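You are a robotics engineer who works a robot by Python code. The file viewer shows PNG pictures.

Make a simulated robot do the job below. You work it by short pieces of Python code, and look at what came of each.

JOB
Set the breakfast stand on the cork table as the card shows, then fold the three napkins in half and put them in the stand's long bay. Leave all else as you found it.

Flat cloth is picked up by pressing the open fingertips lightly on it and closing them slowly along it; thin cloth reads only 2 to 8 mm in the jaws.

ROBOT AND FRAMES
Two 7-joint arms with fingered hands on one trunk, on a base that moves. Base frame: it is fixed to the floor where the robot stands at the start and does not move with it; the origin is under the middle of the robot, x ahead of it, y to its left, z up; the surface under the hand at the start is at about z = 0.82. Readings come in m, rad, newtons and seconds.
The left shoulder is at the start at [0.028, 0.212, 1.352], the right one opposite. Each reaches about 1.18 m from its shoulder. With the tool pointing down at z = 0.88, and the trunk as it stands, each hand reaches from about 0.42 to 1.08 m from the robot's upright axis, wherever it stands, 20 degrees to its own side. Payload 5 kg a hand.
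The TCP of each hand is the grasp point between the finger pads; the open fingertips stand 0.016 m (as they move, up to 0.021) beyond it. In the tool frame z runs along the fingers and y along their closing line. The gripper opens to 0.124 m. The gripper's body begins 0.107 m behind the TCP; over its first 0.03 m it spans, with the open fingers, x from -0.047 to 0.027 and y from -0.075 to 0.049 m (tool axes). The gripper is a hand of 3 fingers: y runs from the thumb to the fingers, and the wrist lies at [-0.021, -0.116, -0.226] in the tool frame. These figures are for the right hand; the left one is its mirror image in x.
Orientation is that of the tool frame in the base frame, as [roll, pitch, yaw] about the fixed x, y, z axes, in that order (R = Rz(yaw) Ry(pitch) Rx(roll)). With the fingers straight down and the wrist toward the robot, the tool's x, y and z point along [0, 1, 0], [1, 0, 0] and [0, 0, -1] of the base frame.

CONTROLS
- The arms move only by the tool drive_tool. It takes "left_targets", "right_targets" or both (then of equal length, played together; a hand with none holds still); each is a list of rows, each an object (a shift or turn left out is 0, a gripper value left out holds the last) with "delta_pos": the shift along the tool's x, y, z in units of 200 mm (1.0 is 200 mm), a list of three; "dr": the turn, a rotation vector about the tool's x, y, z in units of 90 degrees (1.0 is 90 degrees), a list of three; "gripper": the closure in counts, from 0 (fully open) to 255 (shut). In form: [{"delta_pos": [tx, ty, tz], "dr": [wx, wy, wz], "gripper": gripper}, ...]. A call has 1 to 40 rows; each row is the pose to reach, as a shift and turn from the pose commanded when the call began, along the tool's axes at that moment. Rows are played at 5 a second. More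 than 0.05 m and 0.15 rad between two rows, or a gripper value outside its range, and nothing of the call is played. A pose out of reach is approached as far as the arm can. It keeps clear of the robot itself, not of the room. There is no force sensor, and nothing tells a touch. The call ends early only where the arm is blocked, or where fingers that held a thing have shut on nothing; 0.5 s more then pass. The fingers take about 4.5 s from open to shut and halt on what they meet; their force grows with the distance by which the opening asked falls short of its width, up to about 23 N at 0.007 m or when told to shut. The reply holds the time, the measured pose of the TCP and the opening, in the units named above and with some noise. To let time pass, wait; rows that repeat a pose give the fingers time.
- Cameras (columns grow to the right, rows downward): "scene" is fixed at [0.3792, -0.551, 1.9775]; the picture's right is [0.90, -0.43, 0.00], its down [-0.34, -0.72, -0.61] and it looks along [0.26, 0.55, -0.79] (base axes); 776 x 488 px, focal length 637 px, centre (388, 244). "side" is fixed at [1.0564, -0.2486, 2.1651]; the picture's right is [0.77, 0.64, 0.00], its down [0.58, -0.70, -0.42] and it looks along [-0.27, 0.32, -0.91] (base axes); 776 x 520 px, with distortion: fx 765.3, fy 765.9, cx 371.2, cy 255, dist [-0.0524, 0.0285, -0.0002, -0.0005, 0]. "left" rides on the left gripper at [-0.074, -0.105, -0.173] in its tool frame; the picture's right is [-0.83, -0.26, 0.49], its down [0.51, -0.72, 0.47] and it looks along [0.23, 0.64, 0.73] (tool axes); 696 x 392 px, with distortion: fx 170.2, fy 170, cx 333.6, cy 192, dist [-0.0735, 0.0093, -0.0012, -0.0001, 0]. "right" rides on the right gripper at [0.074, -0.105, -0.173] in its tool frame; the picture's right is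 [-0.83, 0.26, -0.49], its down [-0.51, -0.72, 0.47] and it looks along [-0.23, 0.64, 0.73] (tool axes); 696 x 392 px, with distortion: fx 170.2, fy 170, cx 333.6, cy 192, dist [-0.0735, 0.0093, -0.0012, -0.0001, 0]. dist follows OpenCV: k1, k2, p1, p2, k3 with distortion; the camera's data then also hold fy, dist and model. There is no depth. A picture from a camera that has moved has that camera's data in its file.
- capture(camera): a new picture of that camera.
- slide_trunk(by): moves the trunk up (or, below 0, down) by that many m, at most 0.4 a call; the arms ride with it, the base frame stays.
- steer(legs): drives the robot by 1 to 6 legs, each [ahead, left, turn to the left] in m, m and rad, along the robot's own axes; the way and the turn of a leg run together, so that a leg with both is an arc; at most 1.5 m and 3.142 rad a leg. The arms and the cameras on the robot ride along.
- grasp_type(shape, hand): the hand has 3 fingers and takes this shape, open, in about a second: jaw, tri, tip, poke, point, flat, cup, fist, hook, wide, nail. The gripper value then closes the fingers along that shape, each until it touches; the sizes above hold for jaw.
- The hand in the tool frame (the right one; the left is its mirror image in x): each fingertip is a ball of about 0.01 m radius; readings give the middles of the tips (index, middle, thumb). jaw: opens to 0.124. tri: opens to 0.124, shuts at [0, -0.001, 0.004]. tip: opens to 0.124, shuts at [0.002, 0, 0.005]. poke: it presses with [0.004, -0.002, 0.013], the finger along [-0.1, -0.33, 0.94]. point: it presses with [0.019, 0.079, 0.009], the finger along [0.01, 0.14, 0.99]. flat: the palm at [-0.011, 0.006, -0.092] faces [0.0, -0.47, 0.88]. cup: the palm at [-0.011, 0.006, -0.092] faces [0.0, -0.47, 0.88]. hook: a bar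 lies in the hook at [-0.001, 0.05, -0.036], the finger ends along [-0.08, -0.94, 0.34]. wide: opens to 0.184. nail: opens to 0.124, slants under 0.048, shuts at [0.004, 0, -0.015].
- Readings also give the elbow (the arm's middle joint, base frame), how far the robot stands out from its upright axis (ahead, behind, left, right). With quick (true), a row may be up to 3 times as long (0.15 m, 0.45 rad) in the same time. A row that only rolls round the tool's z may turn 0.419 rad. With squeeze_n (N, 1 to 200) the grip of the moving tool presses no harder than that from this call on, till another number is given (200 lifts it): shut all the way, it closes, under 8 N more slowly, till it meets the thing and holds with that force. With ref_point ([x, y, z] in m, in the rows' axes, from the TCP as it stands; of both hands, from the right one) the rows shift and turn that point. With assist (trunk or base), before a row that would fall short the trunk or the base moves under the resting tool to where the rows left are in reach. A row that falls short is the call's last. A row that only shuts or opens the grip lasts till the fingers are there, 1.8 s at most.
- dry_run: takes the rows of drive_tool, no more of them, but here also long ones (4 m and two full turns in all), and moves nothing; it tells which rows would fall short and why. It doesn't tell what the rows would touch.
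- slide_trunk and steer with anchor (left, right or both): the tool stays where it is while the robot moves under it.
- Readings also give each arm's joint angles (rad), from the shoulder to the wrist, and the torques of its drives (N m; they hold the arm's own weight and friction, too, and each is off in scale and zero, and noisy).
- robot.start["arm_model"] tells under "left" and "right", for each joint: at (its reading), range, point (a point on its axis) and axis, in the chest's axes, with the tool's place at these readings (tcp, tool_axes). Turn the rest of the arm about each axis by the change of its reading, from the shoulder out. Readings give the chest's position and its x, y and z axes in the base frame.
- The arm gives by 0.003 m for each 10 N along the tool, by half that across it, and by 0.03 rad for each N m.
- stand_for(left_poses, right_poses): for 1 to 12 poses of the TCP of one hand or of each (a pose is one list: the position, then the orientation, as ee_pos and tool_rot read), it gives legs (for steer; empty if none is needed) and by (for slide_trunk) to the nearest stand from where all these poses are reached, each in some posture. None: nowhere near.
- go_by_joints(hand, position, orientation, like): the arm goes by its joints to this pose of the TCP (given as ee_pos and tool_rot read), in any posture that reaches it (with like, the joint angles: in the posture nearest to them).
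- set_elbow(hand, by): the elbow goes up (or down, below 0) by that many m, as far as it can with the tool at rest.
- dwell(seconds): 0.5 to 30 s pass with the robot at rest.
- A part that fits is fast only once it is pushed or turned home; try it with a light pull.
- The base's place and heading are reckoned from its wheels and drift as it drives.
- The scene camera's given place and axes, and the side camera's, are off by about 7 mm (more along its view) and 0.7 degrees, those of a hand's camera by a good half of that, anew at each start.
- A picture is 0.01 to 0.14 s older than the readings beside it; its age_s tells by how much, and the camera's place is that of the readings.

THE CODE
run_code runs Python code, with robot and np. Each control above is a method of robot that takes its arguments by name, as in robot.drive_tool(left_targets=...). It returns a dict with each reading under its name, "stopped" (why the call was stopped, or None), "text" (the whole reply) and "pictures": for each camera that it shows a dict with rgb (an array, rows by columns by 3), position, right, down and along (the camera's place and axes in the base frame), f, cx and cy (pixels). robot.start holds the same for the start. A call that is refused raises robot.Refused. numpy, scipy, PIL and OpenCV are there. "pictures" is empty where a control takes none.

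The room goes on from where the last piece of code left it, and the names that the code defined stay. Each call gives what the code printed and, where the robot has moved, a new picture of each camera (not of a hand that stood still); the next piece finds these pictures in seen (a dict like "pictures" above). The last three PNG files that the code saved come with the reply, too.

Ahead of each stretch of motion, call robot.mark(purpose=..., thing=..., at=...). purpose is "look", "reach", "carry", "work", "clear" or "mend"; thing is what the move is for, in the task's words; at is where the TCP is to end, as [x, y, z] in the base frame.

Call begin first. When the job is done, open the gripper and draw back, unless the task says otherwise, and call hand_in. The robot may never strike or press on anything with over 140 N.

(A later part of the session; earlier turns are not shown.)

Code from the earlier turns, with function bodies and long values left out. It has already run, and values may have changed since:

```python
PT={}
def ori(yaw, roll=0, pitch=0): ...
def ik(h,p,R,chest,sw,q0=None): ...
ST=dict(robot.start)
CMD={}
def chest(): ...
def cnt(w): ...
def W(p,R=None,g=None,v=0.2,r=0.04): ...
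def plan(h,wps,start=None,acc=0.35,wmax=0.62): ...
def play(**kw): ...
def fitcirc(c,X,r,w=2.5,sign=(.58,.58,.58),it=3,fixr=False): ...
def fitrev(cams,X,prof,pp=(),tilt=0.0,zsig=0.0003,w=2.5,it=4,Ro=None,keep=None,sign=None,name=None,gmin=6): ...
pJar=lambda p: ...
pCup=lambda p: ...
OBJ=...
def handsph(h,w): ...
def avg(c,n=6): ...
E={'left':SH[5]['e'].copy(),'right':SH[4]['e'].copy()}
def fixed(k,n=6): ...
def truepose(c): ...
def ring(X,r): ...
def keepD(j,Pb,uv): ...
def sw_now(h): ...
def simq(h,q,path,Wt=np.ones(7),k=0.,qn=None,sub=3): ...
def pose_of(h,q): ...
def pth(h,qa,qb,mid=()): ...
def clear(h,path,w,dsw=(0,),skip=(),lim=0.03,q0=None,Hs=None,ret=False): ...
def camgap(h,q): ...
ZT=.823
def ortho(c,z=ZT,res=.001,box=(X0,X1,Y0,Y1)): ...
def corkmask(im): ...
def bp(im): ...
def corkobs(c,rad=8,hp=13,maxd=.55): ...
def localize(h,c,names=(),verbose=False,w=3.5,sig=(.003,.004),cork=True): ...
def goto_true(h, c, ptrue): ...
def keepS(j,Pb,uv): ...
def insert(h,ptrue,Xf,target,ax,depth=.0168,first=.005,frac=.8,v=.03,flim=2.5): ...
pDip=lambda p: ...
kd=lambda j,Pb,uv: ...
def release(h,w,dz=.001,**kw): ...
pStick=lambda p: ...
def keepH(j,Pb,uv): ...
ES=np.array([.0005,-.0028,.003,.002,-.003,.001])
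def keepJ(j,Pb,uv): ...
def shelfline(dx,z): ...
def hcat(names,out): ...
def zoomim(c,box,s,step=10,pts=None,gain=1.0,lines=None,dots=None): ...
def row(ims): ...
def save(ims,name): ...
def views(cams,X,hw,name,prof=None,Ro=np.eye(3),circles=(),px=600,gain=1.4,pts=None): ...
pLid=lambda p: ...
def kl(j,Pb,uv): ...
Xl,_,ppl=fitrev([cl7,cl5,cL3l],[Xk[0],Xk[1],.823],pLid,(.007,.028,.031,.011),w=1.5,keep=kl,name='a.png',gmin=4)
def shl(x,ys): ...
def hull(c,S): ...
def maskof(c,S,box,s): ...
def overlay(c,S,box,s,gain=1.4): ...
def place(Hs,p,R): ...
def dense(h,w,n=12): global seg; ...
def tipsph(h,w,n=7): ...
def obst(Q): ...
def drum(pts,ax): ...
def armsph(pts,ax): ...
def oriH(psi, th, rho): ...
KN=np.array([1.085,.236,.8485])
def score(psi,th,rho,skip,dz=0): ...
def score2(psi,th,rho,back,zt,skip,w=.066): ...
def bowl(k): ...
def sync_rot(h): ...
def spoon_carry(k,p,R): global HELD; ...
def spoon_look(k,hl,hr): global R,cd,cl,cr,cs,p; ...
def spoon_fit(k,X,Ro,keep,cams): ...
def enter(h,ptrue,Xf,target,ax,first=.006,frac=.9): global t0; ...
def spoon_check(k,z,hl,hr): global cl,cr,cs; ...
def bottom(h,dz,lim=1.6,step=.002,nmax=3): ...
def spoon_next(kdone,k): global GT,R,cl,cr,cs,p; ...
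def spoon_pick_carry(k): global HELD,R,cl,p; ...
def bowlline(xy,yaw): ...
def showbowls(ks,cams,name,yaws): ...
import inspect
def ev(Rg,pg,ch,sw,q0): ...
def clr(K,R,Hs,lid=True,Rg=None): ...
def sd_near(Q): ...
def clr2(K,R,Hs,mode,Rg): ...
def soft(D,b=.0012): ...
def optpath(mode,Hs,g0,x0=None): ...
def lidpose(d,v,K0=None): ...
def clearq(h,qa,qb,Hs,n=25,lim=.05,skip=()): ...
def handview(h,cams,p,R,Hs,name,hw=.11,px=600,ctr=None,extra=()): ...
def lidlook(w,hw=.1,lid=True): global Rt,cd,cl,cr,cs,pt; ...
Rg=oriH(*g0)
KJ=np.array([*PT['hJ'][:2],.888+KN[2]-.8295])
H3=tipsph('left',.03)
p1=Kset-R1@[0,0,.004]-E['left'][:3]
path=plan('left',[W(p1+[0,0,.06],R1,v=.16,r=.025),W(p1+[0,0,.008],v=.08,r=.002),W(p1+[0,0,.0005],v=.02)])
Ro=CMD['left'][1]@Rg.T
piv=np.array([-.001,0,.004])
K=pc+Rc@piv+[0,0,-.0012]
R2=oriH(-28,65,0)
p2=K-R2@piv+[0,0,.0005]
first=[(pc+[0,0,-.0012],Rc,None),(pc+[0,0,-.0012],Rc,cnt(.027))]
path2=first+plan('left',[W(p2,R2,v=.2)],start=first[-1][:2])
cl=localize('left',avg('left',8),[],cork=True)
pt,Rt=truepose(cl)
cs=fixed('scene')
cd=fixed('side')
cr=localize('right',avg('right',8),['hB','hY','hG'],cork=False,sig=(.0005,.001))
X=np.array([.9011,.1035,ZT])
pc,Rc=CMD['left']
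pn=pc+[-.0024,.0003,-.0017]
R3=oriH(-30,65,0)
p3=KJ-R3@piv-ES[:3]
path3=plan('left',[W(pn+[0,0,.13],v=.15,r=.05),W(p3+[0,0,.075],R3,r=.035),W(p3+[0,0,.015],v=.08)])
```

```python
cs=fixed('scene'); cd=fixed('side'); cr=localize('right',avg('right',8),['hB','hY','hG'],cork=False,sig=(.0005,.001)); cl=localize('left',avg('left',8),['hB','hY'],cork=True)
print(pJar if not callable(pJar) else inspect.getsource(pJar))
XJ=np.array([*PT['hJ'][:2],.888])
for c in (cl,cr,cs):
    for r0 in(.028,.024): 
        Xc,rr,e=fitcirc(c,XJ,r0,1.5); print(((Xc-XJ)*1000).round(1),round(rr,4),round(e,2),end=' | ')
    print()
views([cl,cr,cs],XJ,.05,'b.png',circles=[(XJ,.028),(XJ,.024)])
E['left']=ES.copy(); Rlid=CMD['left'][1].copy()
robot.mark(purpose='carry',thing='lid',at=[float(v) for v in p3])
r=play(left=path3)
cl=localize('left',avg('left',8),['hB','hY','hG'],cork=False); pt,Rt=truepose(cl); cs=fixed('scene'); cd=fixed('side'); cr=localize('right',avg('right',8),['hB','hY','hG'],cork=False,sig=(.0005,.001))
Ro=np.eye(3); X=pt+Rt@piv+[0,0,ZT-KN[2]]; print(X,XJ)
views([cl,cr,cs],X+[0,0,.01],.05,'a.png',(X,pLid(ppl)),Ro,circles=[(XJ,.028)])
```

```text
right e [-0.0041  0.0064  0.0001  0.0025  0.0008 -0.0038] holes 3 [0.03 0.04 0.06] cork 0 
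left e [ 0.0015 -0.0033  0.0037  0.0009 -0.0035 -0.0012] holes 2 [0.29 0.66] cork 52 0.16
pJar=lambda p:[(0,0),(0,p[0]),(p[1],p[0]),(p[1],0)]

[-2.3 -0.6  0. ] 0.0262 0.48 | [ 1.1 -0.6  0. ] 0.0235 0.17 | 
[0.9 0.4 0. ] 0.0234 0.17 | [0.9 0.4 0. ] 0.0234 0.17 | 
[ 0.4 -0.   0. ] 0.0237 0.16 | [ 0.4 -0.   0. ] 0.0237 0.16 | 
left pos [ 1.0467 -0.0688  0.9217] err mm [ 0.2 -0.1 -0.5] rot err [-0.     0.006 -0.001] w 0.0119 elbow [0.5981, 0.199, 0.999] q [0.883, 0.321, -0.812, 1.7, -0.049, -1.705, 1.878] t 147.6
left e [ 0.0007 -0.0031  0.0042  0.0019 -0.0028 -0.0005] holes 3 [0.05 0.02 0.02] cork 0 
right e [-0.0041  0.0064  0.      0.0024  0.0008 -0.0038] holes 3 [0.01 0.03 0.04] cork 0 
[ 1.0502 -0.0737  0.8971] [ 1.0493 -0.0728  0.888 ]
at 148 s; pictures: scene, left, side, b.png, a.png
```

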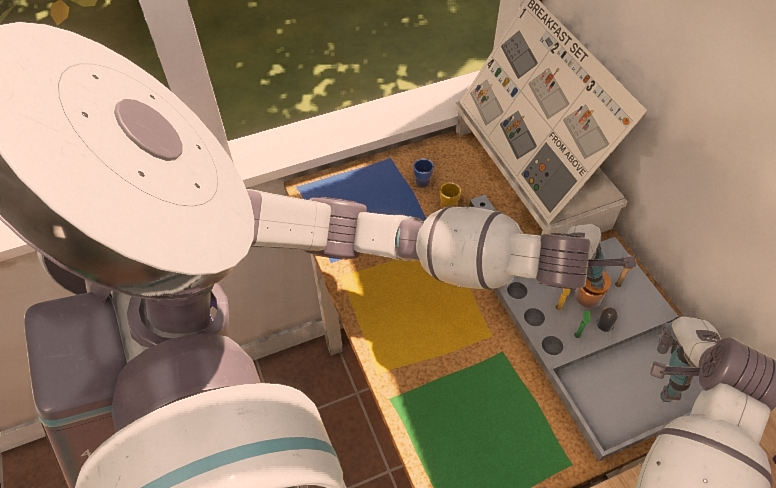

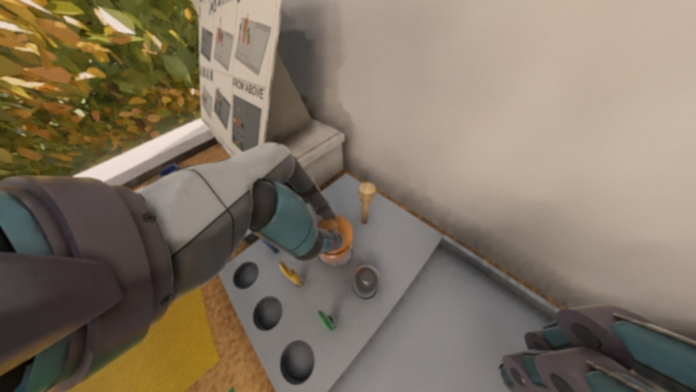

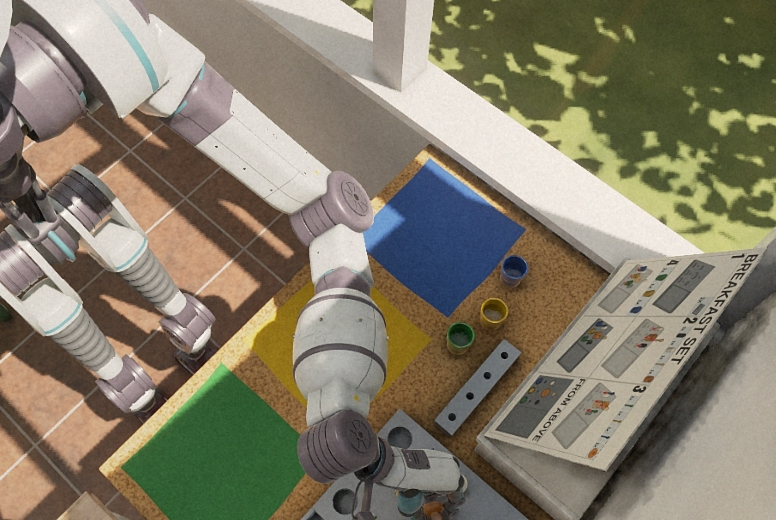

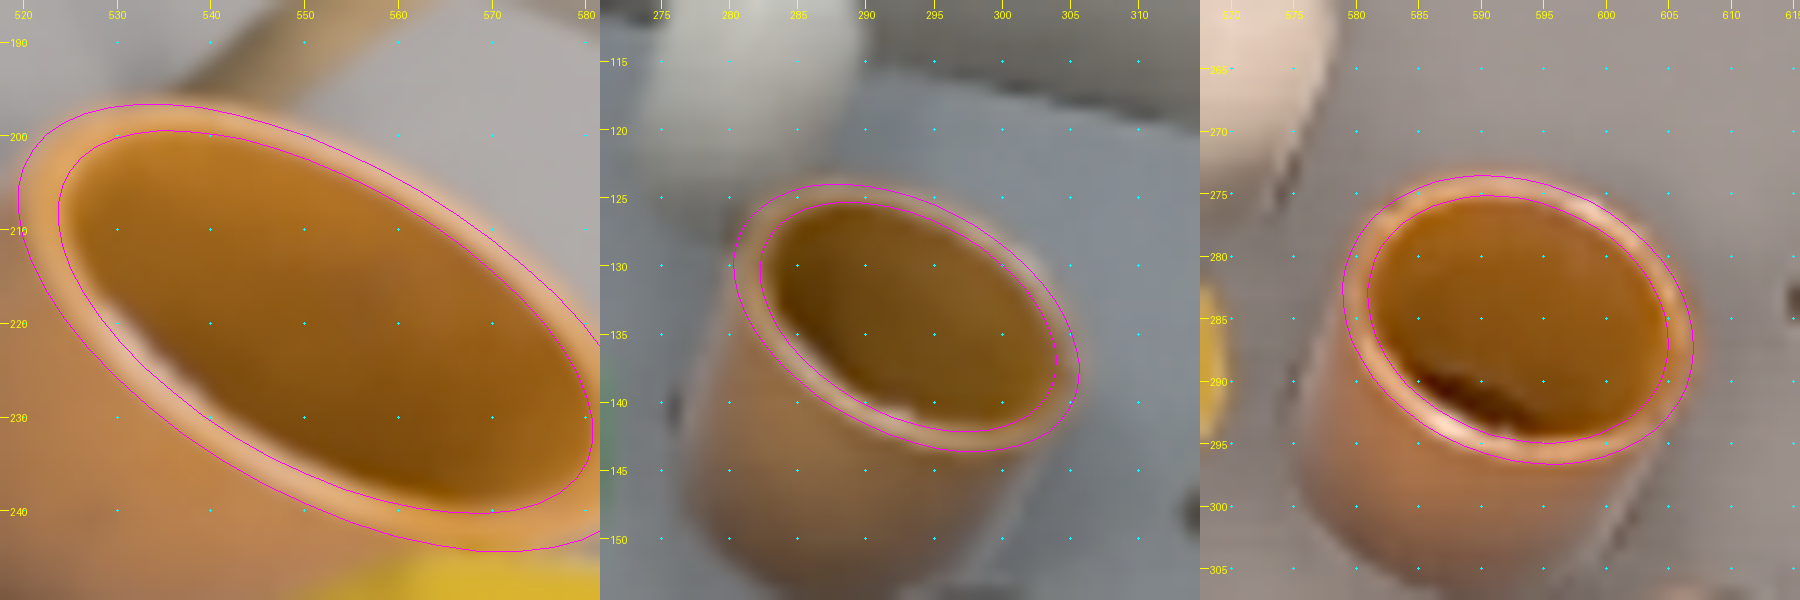

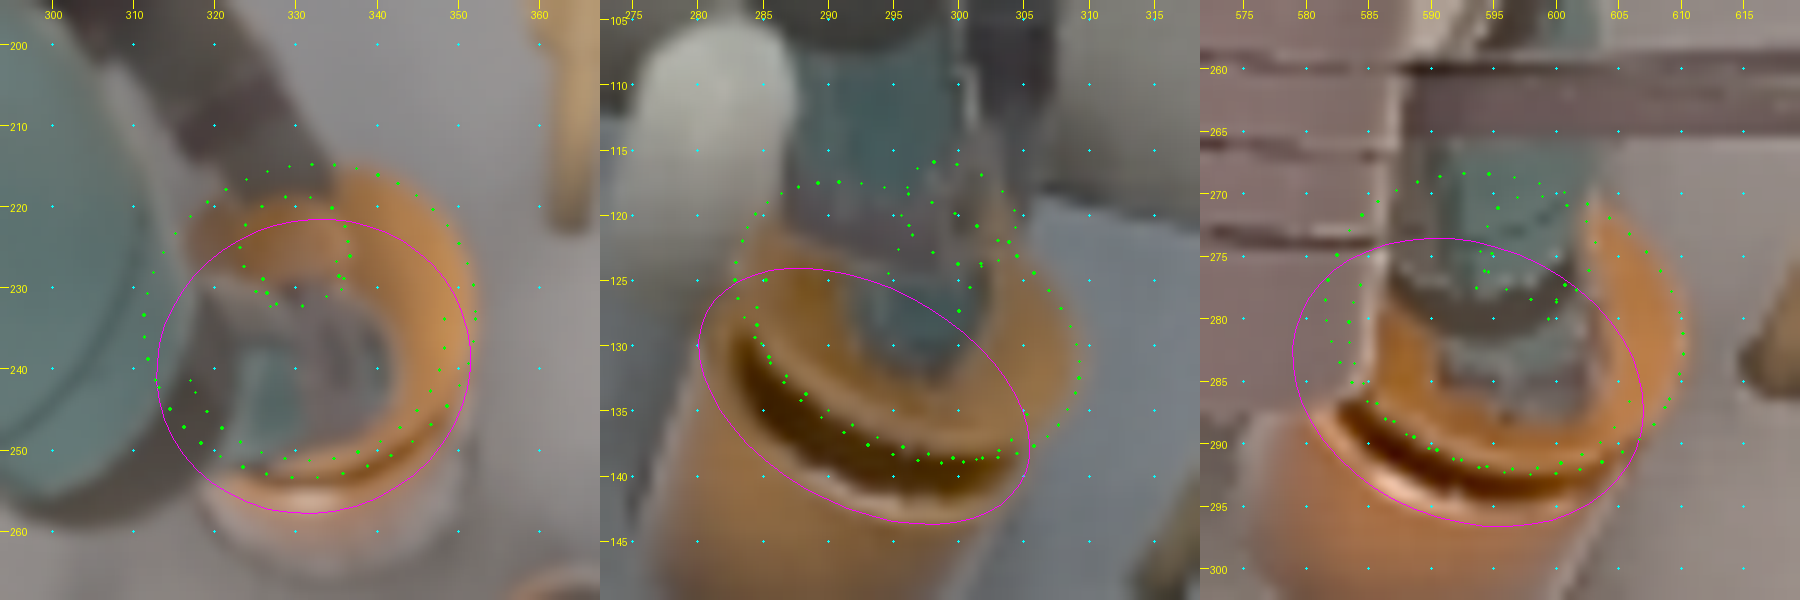

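```python
def kp(j,Pb,uv):
    u,v=uv.T; low=Pb[:,2]<.0112
    return low&[((u>337)&(v<243))|((v>248)&(u>323)&(Pb[:,2]>.006)),((u>305.5)&(v<137))|((v>128)&(u<304)&(Pb[:,2]>.006)),((u>603.5)&(v<288))|((v>287)&(u>586)&(Pb[:,2]>.006))][j]
pl=pLid(ppl)
Xf,Rf,sh=fitrev([cl,cr,cs],X,lambda p:[(z,r+(p[0] if r>.025 else 0)) for z,r in pl],pp=[0.],Ro=Ro,tilt=.03,zsig=.001,w=1.5,it=4,keep=kp,sign=None,name='a.png',gmin=3)
XJ=np.array([*PT['hJ'][:2],.888])+[.0007,0,0]; print((XJ-Xf)*1000)
```

```text
fit [ 1.0472 -0.0707  0.8984] axis [ 0.0941 -0.0029  0.9956] shape [0.0035] med res [(35, np.float64(0.24)), (31, np.float64(0.26)), (35, np.float64(0.28))]
[  2.7416  -2.0687 -10.3958]
at 148 s; pictures: a.png
```

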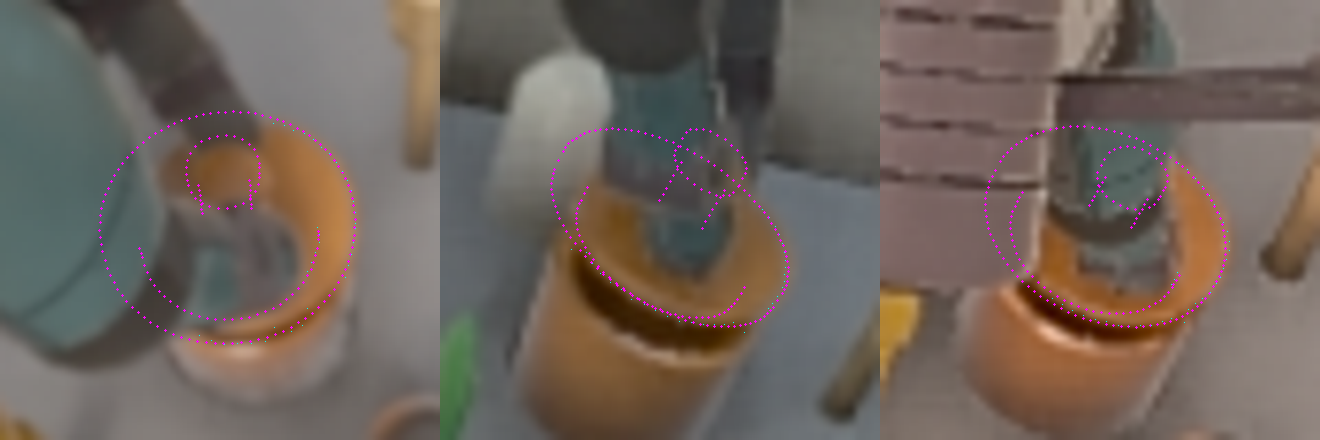

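```python
def kp(j,Pb,uv):
    u,v=uv.T; low=Pb[:,2]<.0112; disc=np.hypot(Pb[:,0],Pb[:,1])>.026
    return low&disc&[((u>337)&(v<240))|((v>249)&(u>326)&(u<342)),((u>306)&(v<135))|((v>129)&(u<303)),((u>603.5)&(v<286))|((v>287)&(u>586)&(u<602))][j]
Xf,Rf,sh=fitrev([cl,cr,cs],X,[(z,r+(.0003 if r>.025 else 0)) for z,r in pl],Ro=Ro,tilt=.01,zsig=.0005,w=1.2,it=3,keep=kp,sign=None,name='a.png',gmin=3)
print((XJ-Xf)*1000)
```

```text
fit [ 1.0501 -0.0734  0.8973] axis [-0.0037  0.0012  1.    ] shape [] med res [(24, np.float64(0.12)), (26, np.float64(0.13)), (24, np.float64(0.05))]
[-0.1729  0.58   -9.3488]
at 148 s; pictures: a.png
```

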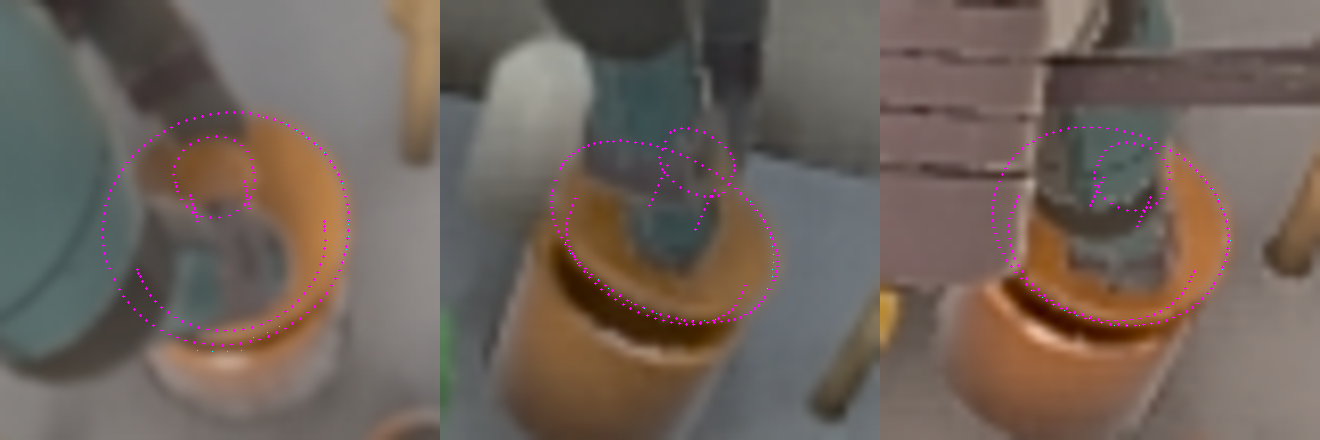

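```python
robot.mark(purpose='carry',thing='lid',at=[1.0463,-.068,.9062])
F=enter('left',pt,Xf,XJ,Rf[:,2],first=.006)
def lidchk():
    global cl,cr,cs,pt,Rt
    cl=localize('left',avg('left',8),['hB','hY','hG'],cork=False); pt,Rt=truepose(cl); cs=fixed('scene'); cr=localize('right',avg('right',8),['hB','hY','hG'],cork=False,sig=(.0005,.001))
    X=XJ+[0,0,-.0065]; print(pt+Rt@piv+[0,0,ZT-KN[2]]-X)
    views([cl,cr,cs],X+[0,0,.01],.05,'a.png',(X,pLid(ppl)))
lidchk()
```

```text
left pos [ 1.0464 -0.0679  0.9063] err mm [-0.   0.3 -0.6] rot err [-0.001  0.003 -0.   ] w 0.0119 elbow [0.592, 0.198, 0.9941] q [0.867, 0.319, -0.813, 1.682, -0.059, -1.679, 1.887] t 148.8
   F at entry [ 0.7 -0.1  0.7]
left e [ 0.0005 -0.0033  0.0042  0.0018 -0.0028 -0.0005] holes 3 [0.06 0.03 0.01] cork 0 
right e [-0.0041  0.0064  0.      0.0024  0.0008 -0.0038] holes 3 [0.04 0.06 0.05] cork 0 
[-0.0002 -0.0003  0.0001]
at 149 s; pictures: scene, left, side, a.png
```

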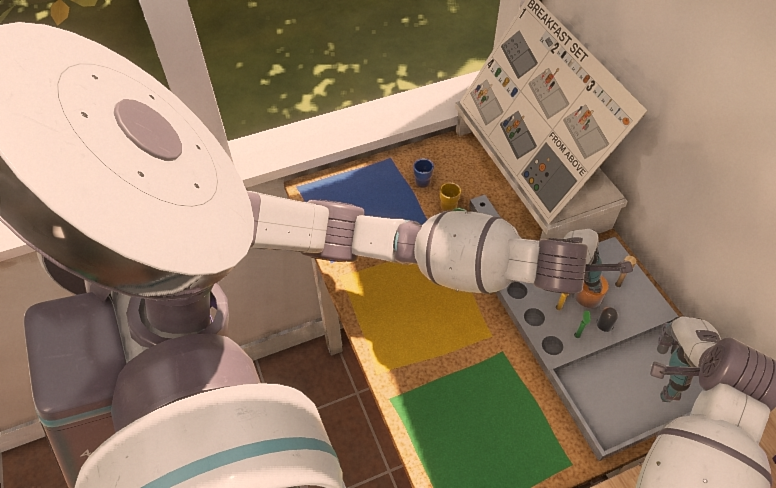

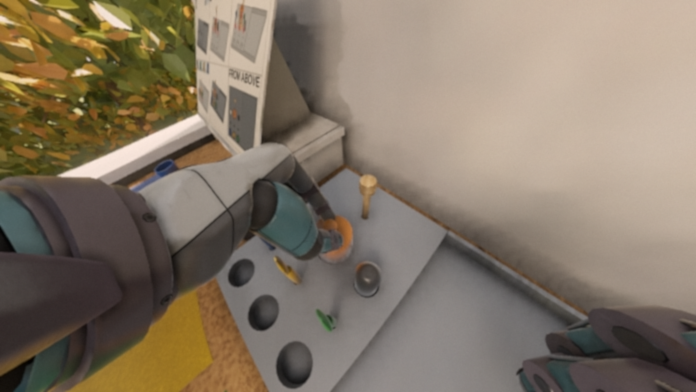

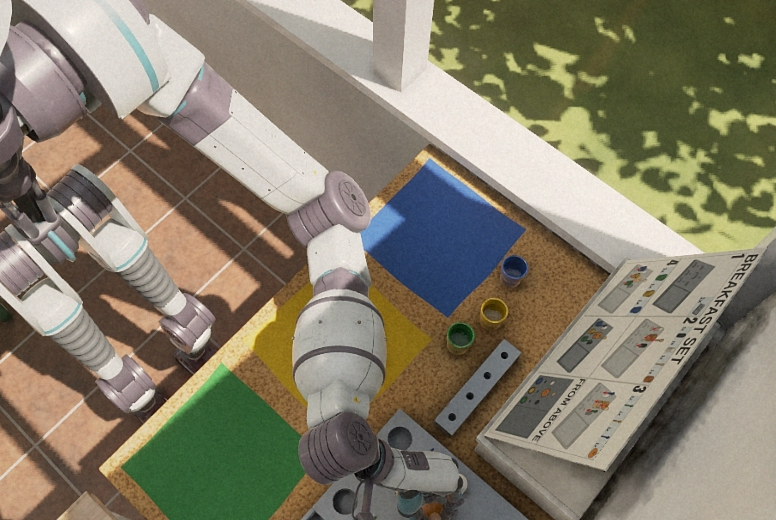

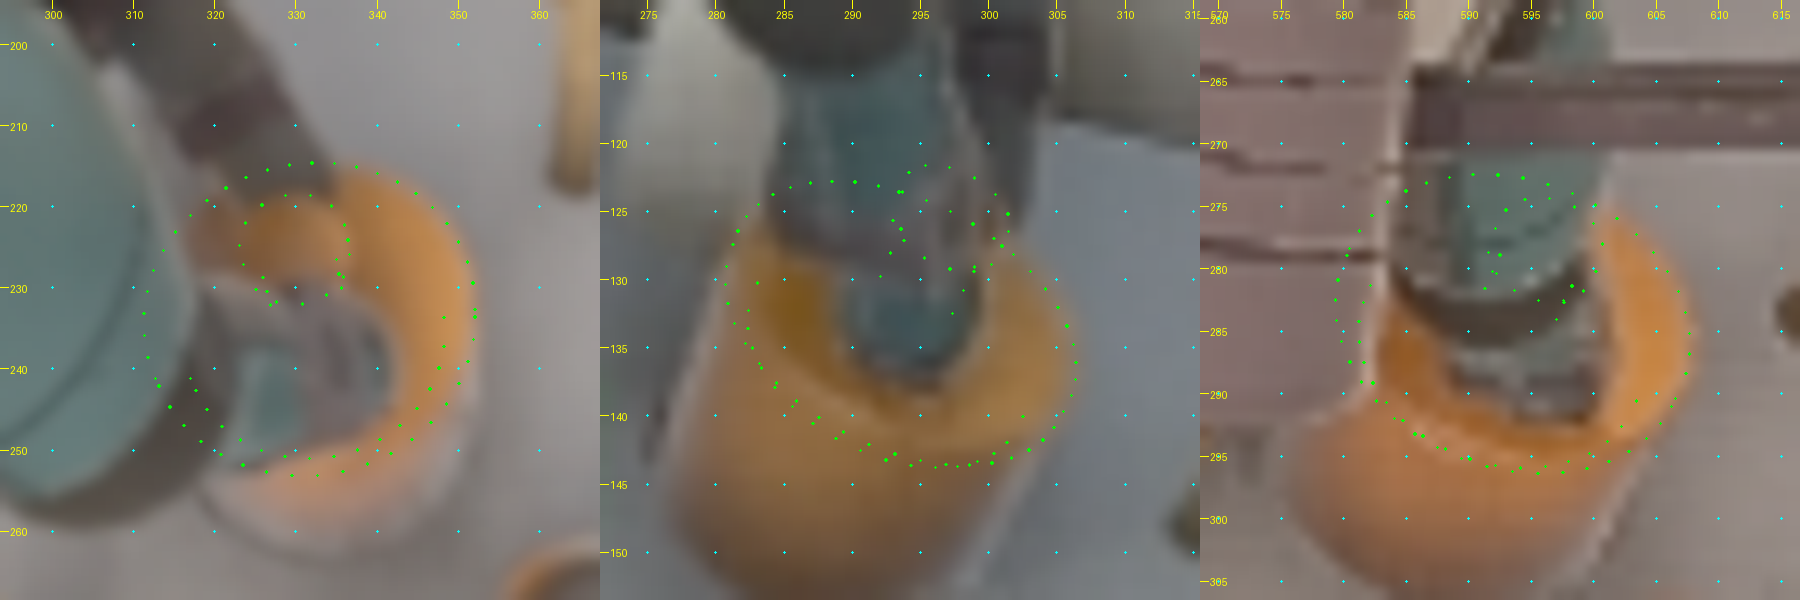

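```python
F=bottom('left',.002,lim=3,nmax=1)
OBJ['jar']=[*PT['hJ'][:2],.0285,.893]; OBJ['knob']=[*PT['hJ'][:2],.009,.915]
CUP={'G':np.array([.8914,.2074]),'Y':np.array([.9103,.2842]),'B':np.array([.8885,.3787])}
def hs(h,p,R,w,skip):
    S=place(handsph(h,w),p,R); o={k:(d-S[:,3]).min() for k,d in obst(S[:,:3]).items() if k not in skip}; k=min(o,key=o.get); return o[k],k
O0=dict(OBJ)
for k in 'GYB':
    OBJ.pop('cup'+k); a=[];b=[]
    for yaw in range(-105,106,15):
        R_=ori(yaw); off=R_@[.003,0,.0045]
        s,n=hs('left',np.array([*CUP[k],.867])-off,R_,.066,('table',)); a.append('%d:%d%s'%(yaw,s*1000,n[-4:]))
        s,n=hs('left',np.array([*PT['h'+k][:2],.875])-off,R_,.058,('stand',)); b.append('%d:%d%s'%(yaw,s*1000,n[-4:]))
    print(k,'pick ',' '.join(a)); print(k,'place',' '.join(b)); OBJ['cup'+k]=[*PT['h'+k][:2],.0245,.8875]
OBJ.clear(); OBJ.update(O0); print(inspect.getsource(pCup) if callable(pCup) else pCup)
```

```text
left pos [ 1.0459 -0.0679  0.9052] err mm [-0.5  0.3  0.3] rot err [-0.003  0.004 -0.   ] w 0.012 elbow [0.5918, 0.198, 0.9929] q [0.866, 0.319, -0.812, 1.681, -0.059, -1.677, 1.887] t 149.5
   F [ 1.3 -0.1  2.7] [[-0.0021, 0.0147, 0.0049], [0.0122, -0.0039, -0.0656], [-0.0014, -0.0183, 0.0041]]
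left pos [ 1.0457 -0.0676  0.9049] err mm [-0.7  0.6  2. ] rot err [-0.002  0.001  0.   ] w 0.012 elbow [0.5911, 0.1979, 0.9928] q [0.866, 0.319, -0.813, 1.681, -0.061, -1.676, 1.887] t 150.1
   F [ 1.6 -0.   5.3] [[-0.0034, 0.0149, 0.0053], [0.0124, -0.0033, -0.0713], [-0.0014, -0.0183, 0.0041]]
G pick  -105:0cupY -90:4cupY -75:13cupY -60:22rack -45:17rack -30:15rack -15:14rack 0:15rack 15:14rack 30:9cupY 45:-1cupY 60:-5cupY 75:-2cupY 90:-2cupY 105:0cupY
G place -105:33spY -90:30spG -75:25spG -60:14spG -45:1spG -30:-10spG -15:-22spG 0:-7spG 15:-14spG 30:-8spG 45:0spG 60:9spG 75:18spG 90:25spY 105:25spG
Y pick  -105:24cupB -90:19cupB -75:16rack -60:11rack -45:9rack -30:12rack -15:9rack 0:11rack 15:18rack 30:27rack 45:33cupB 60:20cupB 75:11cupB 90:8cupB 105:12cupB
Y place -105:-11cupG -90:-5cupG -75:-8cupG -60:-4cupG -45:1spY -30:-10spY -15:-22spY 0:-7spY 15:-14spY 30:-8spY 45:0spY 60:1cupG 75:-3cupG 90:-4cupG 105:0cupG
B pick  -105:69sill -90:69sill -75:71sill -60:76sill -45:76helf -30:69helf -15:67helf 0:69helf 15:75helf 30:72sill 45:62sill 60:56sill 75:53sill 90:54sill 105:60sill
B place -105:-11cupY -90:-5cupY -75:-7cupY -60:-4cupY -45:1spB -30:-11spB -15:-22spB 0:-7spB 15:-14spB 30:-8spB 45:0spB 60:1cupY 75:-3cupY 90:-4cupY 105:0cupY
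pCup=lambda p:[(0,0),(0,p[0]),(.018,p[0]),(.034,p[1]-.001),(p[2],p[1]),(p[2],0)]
at 150 s; pictures: scene, side
```

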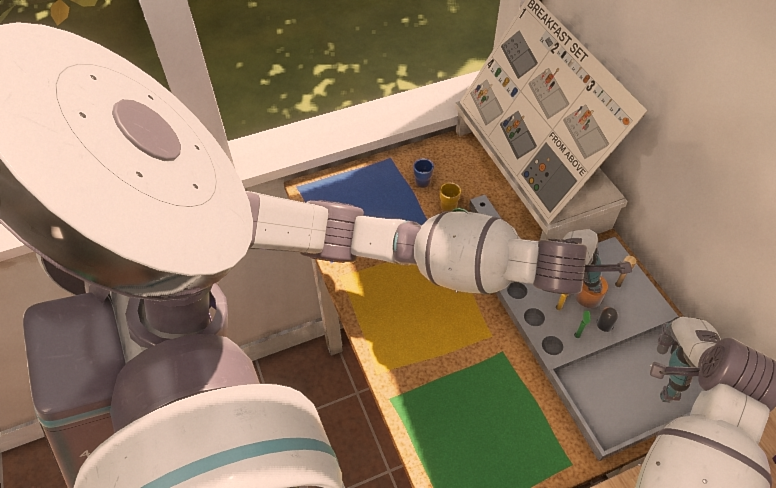

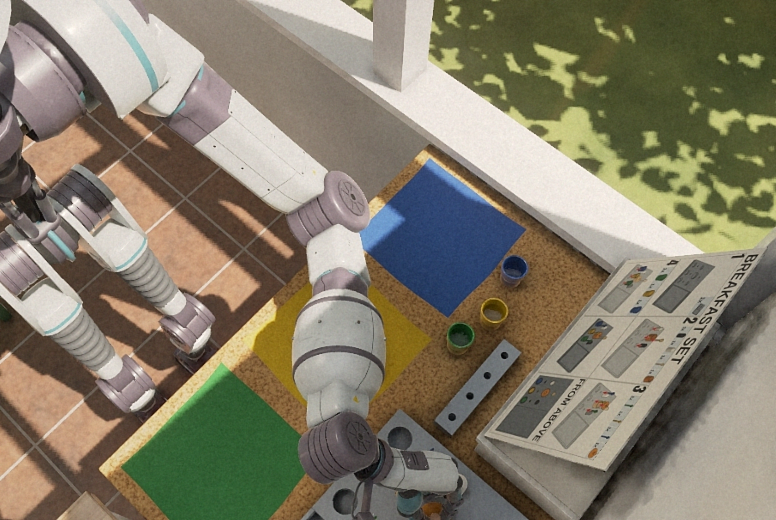

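```python
def hs(h,p,R,Hs,skip):
    S=place(Hs,p,R); o={k:(d-S[:,3]).min() for k,d in obst(S[:,:3]).items() if k not in skip}; k=min(o,key=o.get); return o[k],k
for shape,Hf,ctr in(('tip',tipsph,[-.001,0,.004]),('jaw',handsph,[.003,0,.0045])):
  for k in 'GY':
    OBJ.pop('cup'+k)
    for th in (90,75,62):
        a=[];b=[]
        for yaw in (-75,-60,-50,-40,35,45,52,60,68,75,90):
            R_=oriH(yaw-90,th,0) if yaw>0 else oriH(yaw-90,180-th,0); off=R_@ctr
            s,n=hs('left',np.array([*CUP[k],.869])-off,R_,Hf('left',.062),('table',)); a.append('%d:%d%s'%(yaw,s*1000,n[-2:]))
            s,n=hs('left',np.array([*PT['h'+k][:2],.877])-off,R_,Hf('left',.056),('stand',)); b.append('%d:%d%s'%(yaw,s*1000,n[-2:]))
        print(shape,th,k,'pick ',' '.join(a)); print(shape,th,k,'place',' '.join(b))
    OBJ['cup'+k]=[*PT['h'+k][:2],.0245,.8875]
  OBJ.clear(); OBJ.update(O0)
```

```text
tip 90 G pick  -75:8pY -60:20pY -50:27pY -40:24ck 35:20pY 45:13pY 52:8pY 60:3pY 68:0pY 75:-2pY 90:-1pY
tip 90 G place -75:15pG -60:6pG -50:0pG -40:-3pG 35:0pG 45:7pG 52:12pG 60:13pY 68:15pY 75:19pY 90:30pY
tip 75 G pick  -75:10pY -60:20pY -50:28ck -40:24ck 35:13pY 45:10pY 52:5pY 60:1pY 68:-1pY 75:-2pY 90:0pY
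tip 75 G place -75:26pG -60:18pG -50:13pG -40:8pG 35:13pG 45:13pY 52:13pY 60:16pY 68:21pY 75:26pY 90:39pY
tip 62 G pick  -75:11pY -60:21pY -50:28ck -40:24ck 35:5pY 45:7pY 52:2pY 60:0pY 68:-2pY 75:-2pY 90:2pY
tip 62 G place -75:35pG -60:27pG -50:22pG -40:15pG 35:13pY 45:13pY 52:16pY 60:20pY 68:27pY 75:33pY 90:43le
tip 90 Y pick  -75:11pB -60:16pB -50:16ck -40:13ck 35:41ck 45:38pB 52:36pB 60:34pB 68:31pB 75:26pB 90:17pB
tip 90 Y place -75:-6pG -60:1pG -50:0pY -40:-3pY 35:0pY 45:7pY 52:6pG 60:0pG 68:-3pG 75:-6pG 90:-9pG
tip 75 Y pick  -75:11pB -60:18pB -50:16ck -40:13ck 35:31pB 45:28pB 52:26pB 60:26pB 68:26pB 75:23pB 90:15pB
tip 75 Y place -75:-7pG -60:-2pG -50:3pG -40:8pY 35:13pY 45:13pB 52:9pG 60:4pG 68:-1pG 75:-5pG 90:-9pG
tip 62 Y pick  -75:12pB -60:19ck -50:16ck -40:13ck 35:22pB 45:19pB 52:18pB 60:18pB 68:20pB 75:19pB 90:13pB
tip 62 Y place -75:-8pG -60:-6pG -50:-1pG -40:5pG 35:13pB 45:13pB 52:10pG 60:5pG 68:0pG 75:-3pG 90:-9pG
jaw 90 G pick  -75:14pY -60:24pY -50:21ck -40:19ck 35:5pY 45:0pY 52:-3pY 60:-4pY 68:-3pY 75:0pY 90:0pY
jaw 90 G place -75:26pG -60:14pG -50:6pG -40:-1pG 35:-4pG 45:0pG 52:5pG 60:10pG 68:14pG 75:18pG 90:26pY
jaw 75 G pick  -75:14pY -60:24pY -50:23ck -40:21ck 35:0pY 45:-3pY 52:-4pY 60:-4pY 68:-3pY 75:0pY 90:0pY
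jaw 75 G place -75:26pG -60:16pG -50:9pG -40:3pG 35:3pG 45:9pG 52:14pG 60:19pG 68:23pY 75:26pY 90:35pY
jaw 62 G pick  -75:14pY -60:24pY -50:26ck -40:24ck 35:-4pY 45:-8pY 52:-8pY 60:-8pY 68:-6pY 75:-1pY 90:1pY
jaw 62 G place -75:27pG -60:17pG -50:10pG -40:4pG 35:4pG 45:10pG 52:14pG 60:20pG 68:25pG 75:30pG 90:36pY
jaw 90 Y pick  -75:18ck -60:13ck -50:12ck -40:12ck 35:30ck 45:33pB 52:28pB 60:22pB 68:16pB 75:13pB 90:10pB
jaw 90 Y place -75:-7pG -60:-4pG -50:0pG -40:-1pY 35:-4pY 45:0pY 52:5pY 60:2pG 68:0pG 75:-2pG 90:-3pG
jaw 75 Y pick  -75:20pB -60:17ck -50:15ck -40:15ck 35:32ck 45:28pB 52:22pB 60:16pB 68:11pB 75:8pB 90:8pB
jaw 75 Y place -75:-7pG -60:-6pG -50:-3pG -40:1pG 35:3pY 45:9pY 52:7pG 60:2pG 68:0pG 75:-2pG 90:-3pG
jaw 62 Y pick  -75:20pB -60:19ck -50:18ck -40:13ck 35:30pB 45:20pB 52:14pB 60:8pB 68:4pB 75:3pB 90:6pB
jaw 62 Y place -75:-10pG -60:-10pG -50:-8pG -40:-2pG 35:4pY 45:10pY 52:7pG 60:3pG 68:0pG 75:-2pG 90:-3pG
at 150 s; pictures: none, as the robot has not moved
```

```python
RC=oriH(-49,76,0); piv=np.array([-.0012,-.0005,.0045]); ET=np.array([.0012,-.0032,.004])
def cup_reach(k,lift):
    p0,R0_=lift; pg=np.array([*CUP[k],.869])-RC@piv-ET
    return plan('left',[W([p0[0],p0[1],.985],v=.15,r=.035),W(pg+[0,0,.085],RC,g=cnt(.066),v=.22,r=.04),W(pg,v=.1)],start=lift),pg
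robot.mark(purpose='clear',thing='lid',at=[1.046,-.068,.985])
release('left',.03,dz=.0025)
OBJ.pop('cupG'); path,pg=cup_reach('G',CMD['left']); clear('left',path,.066,Hs=tipsph('left',.066),lim=.025,skip=('knob','jar'))
OBJ['cupG']=[*CUP['G'],.0245,.8795]; clear('left',path[-8:],.066,Hs=tipsph('left',.066),lim=.012)
lidchk()
```

```text
left pos [ 1.0467 -0.0681  0.9053] err mm [ 0.3  0.1 -0.1] rot err [-0.001  0.003 -0.   ] w 0.0283 elbow [0.5919, 0.1981, 0.9932] q [0.866, 0.319, -0.812, 1.681, -0.061, -1.677, 1.885] t 151.8
left rows 16 sw 40..67 end 67 q [ 0.47  0.96 -0.55  2.05  0.31 -1.33  1.55] limit margin 0.21 (j6) cam-forearm 0.148 [('arm:post', -0.002, 11), ('hand:cupY', 0.012, 15), ('hand:pep', 0.014, 0), ('hand:salt', 0.019, 0)]
left rows 8 sw 56..68 end 68 q [ 0.47  0.97 -0.56  2.05  0.32 -1.32  1.56] limit margin 0.38 (j4) cam-forearm 0.154 [('arm:post', -0.004, 3), ('hand:cupG', 0.009, 6)]
left e [ 0.0005 -0.0032  0.0043  0.0019 -0.0027 -0.    ] holes 3 [0.06 0.05 0.01] cork 0 
right e [-0.0042  0.0064  0.      0.0025  0.0008 -0.0038] holes 3 [0.02 0.04 0.04] cork 0 
[ 0.0004 -0.0011 -0.0011]
at 152 s; pictures: scene, left, side, a.png
```

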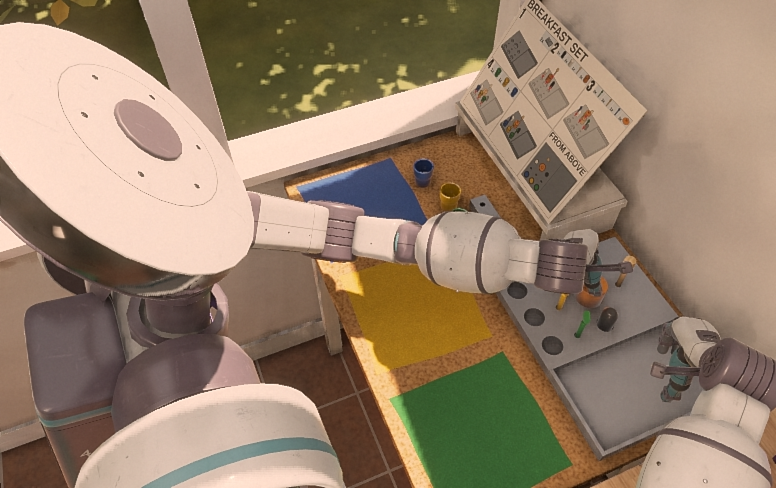

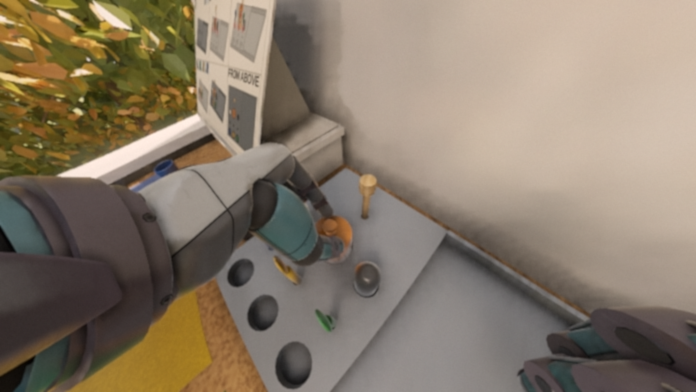

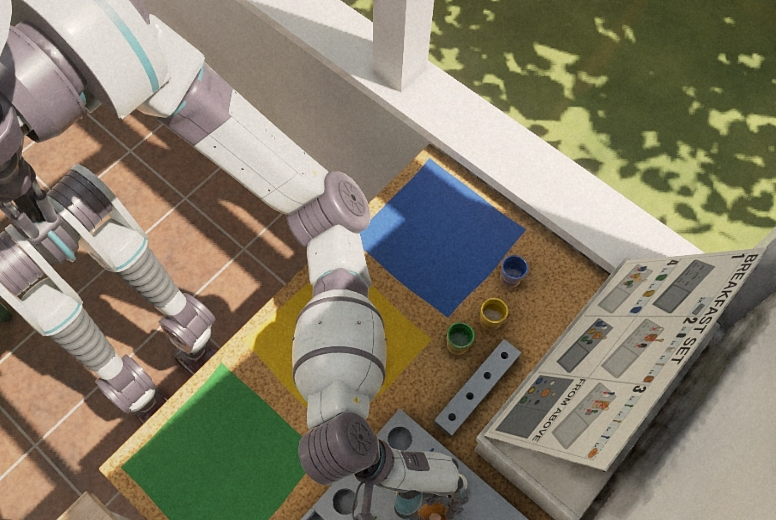

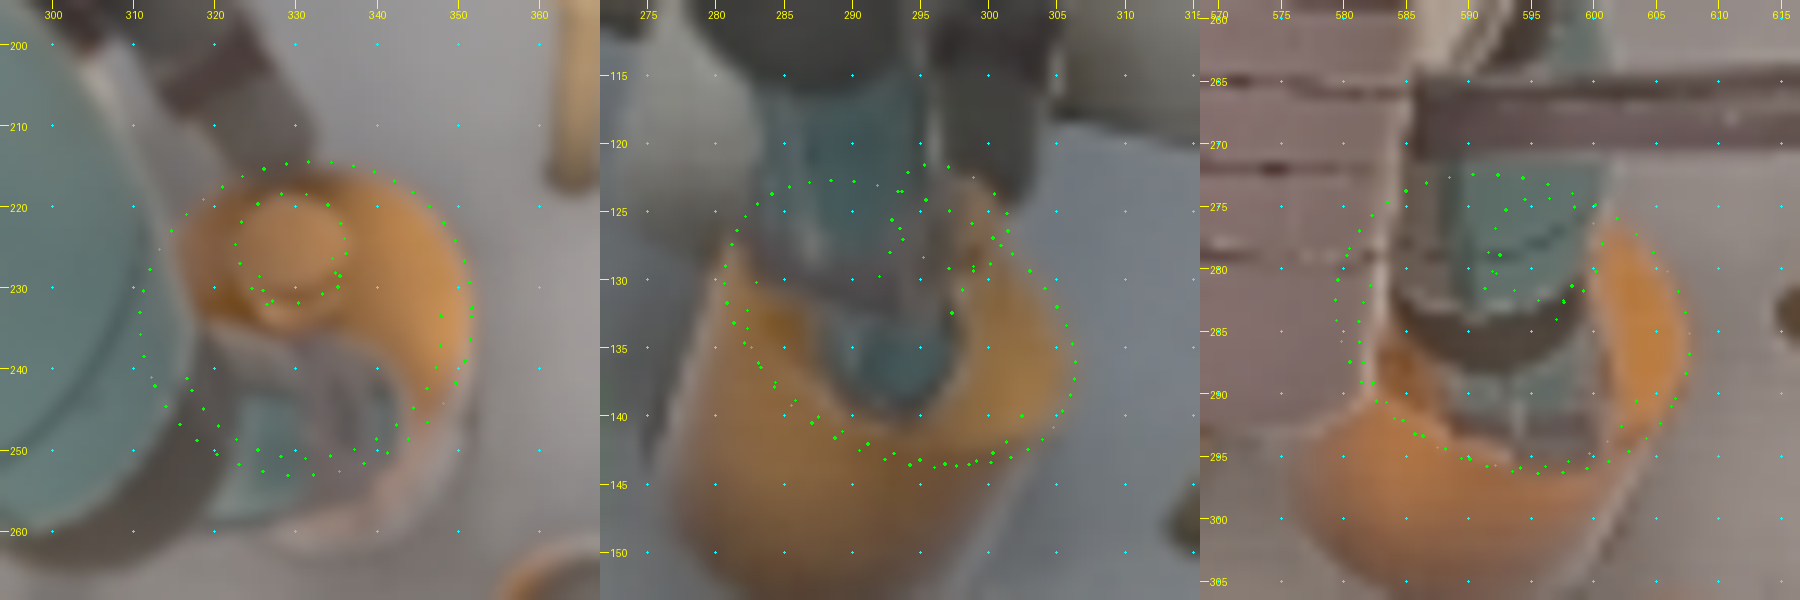

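```python
def cup_reach(k,start,Rp,ztop=.985):
    p0,R0_=start; pg=np.array([*CUP[k],.869])-Rp@piv-ET
    return plan('left',[W([p0[0],p0[1],ztop],v=.15,r=.035),W(pg+[0,0,.075],Rp,g=cnt(.066),v=.22,r=.04),W(pg,v=.1)],start=start),pg
H6=tipsph('left',.066)
for k in 'GYB':
    OBJ.pop('cup'+k)
    for psi,th in ((-55,62),(-49,65),(-49,76),(-30,70),(-10,70),(20,70),(35,70),(45,76)):
        path,pg=cup_reach(k,CMD['left'],oriH(psi,th,0)); print(k,psi,th,end=' '); clear('left',path,.066,Hs=H6,lim=.035,skip=('knob','jar','pep','salt','table','spY','spB','dipH','diphead'))
for k in 'GYB': OBJ['cup'+k]=[*CUP[k],.0245,.8795]
```

```text
G -55 62 left rows 16 sw 40..75 end 74 q [ 0.3   1.06 -0.45  2.04  0.37 -0.93  1.61] limit margin 0.22 (j6) cam-forearm 0.149 [('arm:post', -0.025, 11), ('hand:cupY', 0.004, 15), ('hand:rack', 0.022, 15), ('hand:card', 0.025, 5), ('hand:spG', 0.025, 0), ('arm:pane', 0.027, 11)]
G -49 65 left rows 16 sw 40..71 end 71 q [ 0.34  1.01 -0.47  2.06  0.3  -1.1   1.68] limit margin 0.22 (j6) cam-forearm 0.148 [('arm:post', -0.017, 11), ('hand:cupY', 0.007, 15), ('hand:card', 0.025, 5), ('hand:rack', 0.025, 15), ('hand:spG', 0.025, 0)]
G -49 76 left rows 16 sw 40..67 end 67 q [ 0.47  0.97 -0.55  2.05  0.32 -1.33  1.56] limit margin 0.21 (j6) cam-forearm 0.148 [('arm:post', -0.002, 12), ('hand:cupY', 0.012, 15), ('hand:card', 0.025, 5), ('hand:rack', 0.025, 15), ('hand:spG', 0.025, 0)]
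G -30 70 left rows 16 sw 40..60 end 60 q [ 0.43  0.87 -0.51  2.07  0.15 -1.51  1.84] limit margin 0.20 (j6) cam-forearm 0.148 [('hand:cupY', -0.002, 15), ('arm:post', 0.023, 12), ('hand:spG', 0.025, 0), ('hand:card', 0.026, 5)]
G -10 70 left rows 16 sw 40..51 end 51 q [ 0.48  0.72 -0.52  2.02  0.02 -1.8   2.03] limit margin 0.07 (j6) cam-forearm 0.141 [('hand:cupY', -0.004, 15), ('hand:spG', 0.025, 0), ('hand:card', 0.028, 5)]
G 20 70 left rows 16 sw 38..40 end 38 q [ 0.57  0.5  -0.47  1.87 -0.14 -2.15  2.27] limit margin -0.26 (j6) cam-forearm 0.118 [('hand:cupY', 0.014, 14), ('hand:spG', 0.025, 0), ('hand:card', 0.033, 5)]
G 35 70 left rows 17 sw 32..40 end 32 q [ 0.61  0.4  -0.42  1.77 -0.21 -2.28  2.39] limit margin -0.39 (j6) cam-forearm 0.107 [('hand:spG', 0.025, 0), ('hand:cupY', 0.026, 15), ('hand:rack', 0.031, 16)]
G 45 76 left rows 18 sw 26..40 end 26 q [ 0.66  0.33 -0.34  1.66 -0.19 -2.39  2.43] limit margin -0.50 (j6) cam-forearm 0.098 [('hand:spG', 0.025, 0), ('hand:rack', 0.026, 17), ('hand:cupY', 0.034, 16)]
Y -55 62 left rows 17 sw 40..81 end 79 q [ 0.28  1.13 -0.39  1.92  0.51 -0.79  1.51] limit margin 0.23 (j6) cam-forearm 0.149 [('arm:post', -0.03, 11), ('hand:card', 0.011, 5), ('arm:pane', 0.013, 12), ('hand:cupB', 0.021, 16), ('hand:spG', 0.025, 0), ('hand:shelf', 0.033, 7)]
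Y -49 65 left rows 17 sw 40..77 end 76 q [ 0.3   1.09 -0.39  1.95  0.42 -0.95  1.59] limit margin 0.22 (j6) cam-forearm 0.149 [('arm:post', -0.028, 12), ('hand:card', 0.011, 5), ('arm:pane', 0.02, 12), ('hand:cupB', 0.021, 16), ('hand:spG', 0.025, 0), ('hand:shelf', 0.034, 7)]
Y -49 76 left rows 17 sw 40..72 end 72 q [ 0.44  1.05 -0.48  1.94  0.41 -1.19  1.48] limit margin 0.21 (j6) cam-forearm 0.148 [('arm:post', -0.021, 13), ('hand:card', 0.012, 5), ('hand:spG', 0.025, 0), ('hand:cupB', 0.029, 16), ('arm:pane', 0.033, 13), ('hand:shelf', 0.034, 7)]
Y -30 70 left rows 17 sw 40..66 end 66 q [ 0.39  0.95 -0.42  1.98  0.25 -1.37  1.79] limit margin 0.20 (j6) cam-forearm 0.148 [('arm:post', -0.003, 13), ('hand:card', 0.013, 5), ('hand:cupB', 0.022, 16), ('hand:spG', 0.025, 0)]
Y -10 70 left rows 17 sw 40..56 end 56 q [ 0.46  0.8  -0.43  1.95  0.11 -1.67  1.98] limit margin 0.15 (j6) cam-forearm 0.145 [('hand:card', 0.016, 5), ('hand:cupB', 0.016, 16), ('hand:spG', 0.025, 0)]
Y 20 70 left rows 17 sw 40..42 end 42 q [ 0.56  0.58 -0.4   1.81 -0.07 -2.05  2.23] limit margin -0.15 (j6) cam-forearm 0.126 [('hand:cupB', 0.012, 16), ('hand:card', 0.021, 5), ('hand:spG', 0.025, 0), ('hand:rack', 0.026, 16)]
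Y 35 70 left rows 17 sw 36..40 end 36 q [ 0.62  0.48 -0.36  1.71 -0.15 -2.19  2.35] limit margin -0.29 (j6) cam-forearm 0.114 [('hand:rack', 0.019, 16), ('hand:cupB', 0.02, 16), ('hand:card', 0.023, 5), ('hand:spG', 0.025, 0)]
Y 45 76 left rows 18 sw 30..40 end 30 q [ 0.68  0.42 -0.29  1.59 -0.14 -2.3   2.38] limit margin -0.41 (j6) cam-forearm 0.105 [('hand:rack', 0.015, 17), ('hand:card', 0.023, 5), ('hand:spG', 0.025, 0), ('hand:cupB', 0.026, 17)]
B -55 62 left rows 19 sw 40..95 end 92 q [ 0.12  1.29 -0.29  1.82  0.66 -0.58  1.46] limit margin 0.23 (j6) cam-forearm 0.149 [('arm:post', -0.045, 14), ('arm:pane', -0.006, 14), ('hand:card', 0.009, 5), ('hand:spG', 0.025, 0)]
B -49 65 left rows 19 sw 40..90 end 88 q [ 0.13  1.24 -0.27  1.87  0.54 -0.75  1.56] limit margin 0.22 (j6) cam-forearm 0.149 [('arm:post', -0.037, 15), ('arm:pane', -0.002, 14), ('hand:card', 0.01, 5), ('hand:spG', 0.025, 0)]
B -49 76 left rows 19 sw 40..84 end 83 q [ 0.29  1.2  -0.37  1.88  0.53 -0.99  1.44] limit margin 0.21 (j6) cam-forearm 0.148 [('arm:post', -0.034, 14), ('arm:pane', 0.005, 14), ('hand:card', 0.01, 5), ('hand:spG', 0.025, 0)]
B -30 70 left rows 19 sw 40..76 end 75 q [ 0.24  1.09 -0.28  1.93  0.35 -1.19  1.77] limit margin 0.21 (j6) cam-forearm 0.148 [('arm:post', -0.022, 13), ('hand:card', 0.012, 5), ('arm:pane', 0.017, 14), ('hand:spG', 0.025, 0)]
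B -10 70 left rows 19 sw 40..64 end 64 q [ 0.32  0.94 -0.29  1.92  0.21 -1.52  1.96] limit margin 0.17 (j6) cam-forearm 0.147 [('arm:post', -0.005, 14), ('hand:card', 0.014, 5), ('hand:spG', 0.025, 0)]
B 20 70 left rows 19 sw 40..49 end 49 q [ 0.47  0.71 -0.28  1.81  0.02 -1.94  2.19] limit margin -0.05 (j6) cam-forearm 0.133 [('hand:card', 0.018, 5), ('hand:spG', 0.025, 0)]
B 35 70 left rows 19 sw 40..41 end 41 q [ 0.54  0.61 -0.26  1.72 -0.06 -2.09  2.3 ] limit margin -0.20 (j6) cam-forearm 0.121 [('hand:card', 0.02, 5), ('hand:spG', 0.025, 0)]
B 45 76 left rows 19 sw 36..40 end 36 q [ 0.62  0.54 -0.21  1.6  -0.06 -2.22  2.32] limit margin -0.33 (j6) cam-forearm 0.112 [('hand:card', 0.021, 5), ('hand:spG', 0.025, 0)]
at 152 s; pictures: none, as the robot has not moved
```

```python
q,pts,_=ik('left',*CMD['left'],chest(),20,ST['left_joint angles']); by=pts[3][2]-ST['left_elbow'][2]; print(by,q)
RC=oriH(-49,77,0); pg=np.array([*CUP['G'],.869])-RC@piv-ET; p0=CMD['left'][0]
path=plan('left',[W([p0[0]-.005,p0[1],.98],v=.15,r=.035),W([.93,.06,.985],RC,g=cnt(.066),v=.22,r=.05),W(pg+[0,0,.075],v=.22,r=.04),W(pg,v=.1)])
clear('left',path,.066,Hs=H6,q0=q,lim=.035,skip=('knob','jar','pep','salt'))
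```

```text
-0.05361753264798008 [ 0.7022  0.1174 -0.5262  1.6827 -0.3162 -1.6254  1.6141]
left rows 16 sw 19..39 end 39 q [ 0.29  0.59 -0.15  2.05  0.16 -1.45  1.13] limit margin 0.19 (j6) cam-forearm 0.137 [('hand:cupG', 0.009, 14), ('hand:cupY', 0.012, 15), ('hand:rack', 0.025, 15), ('hand:spG', 0.025, 0), ('hand:spY', 0.026, 0)]
at 152 s; pictures: none, as the robot has not moved
```

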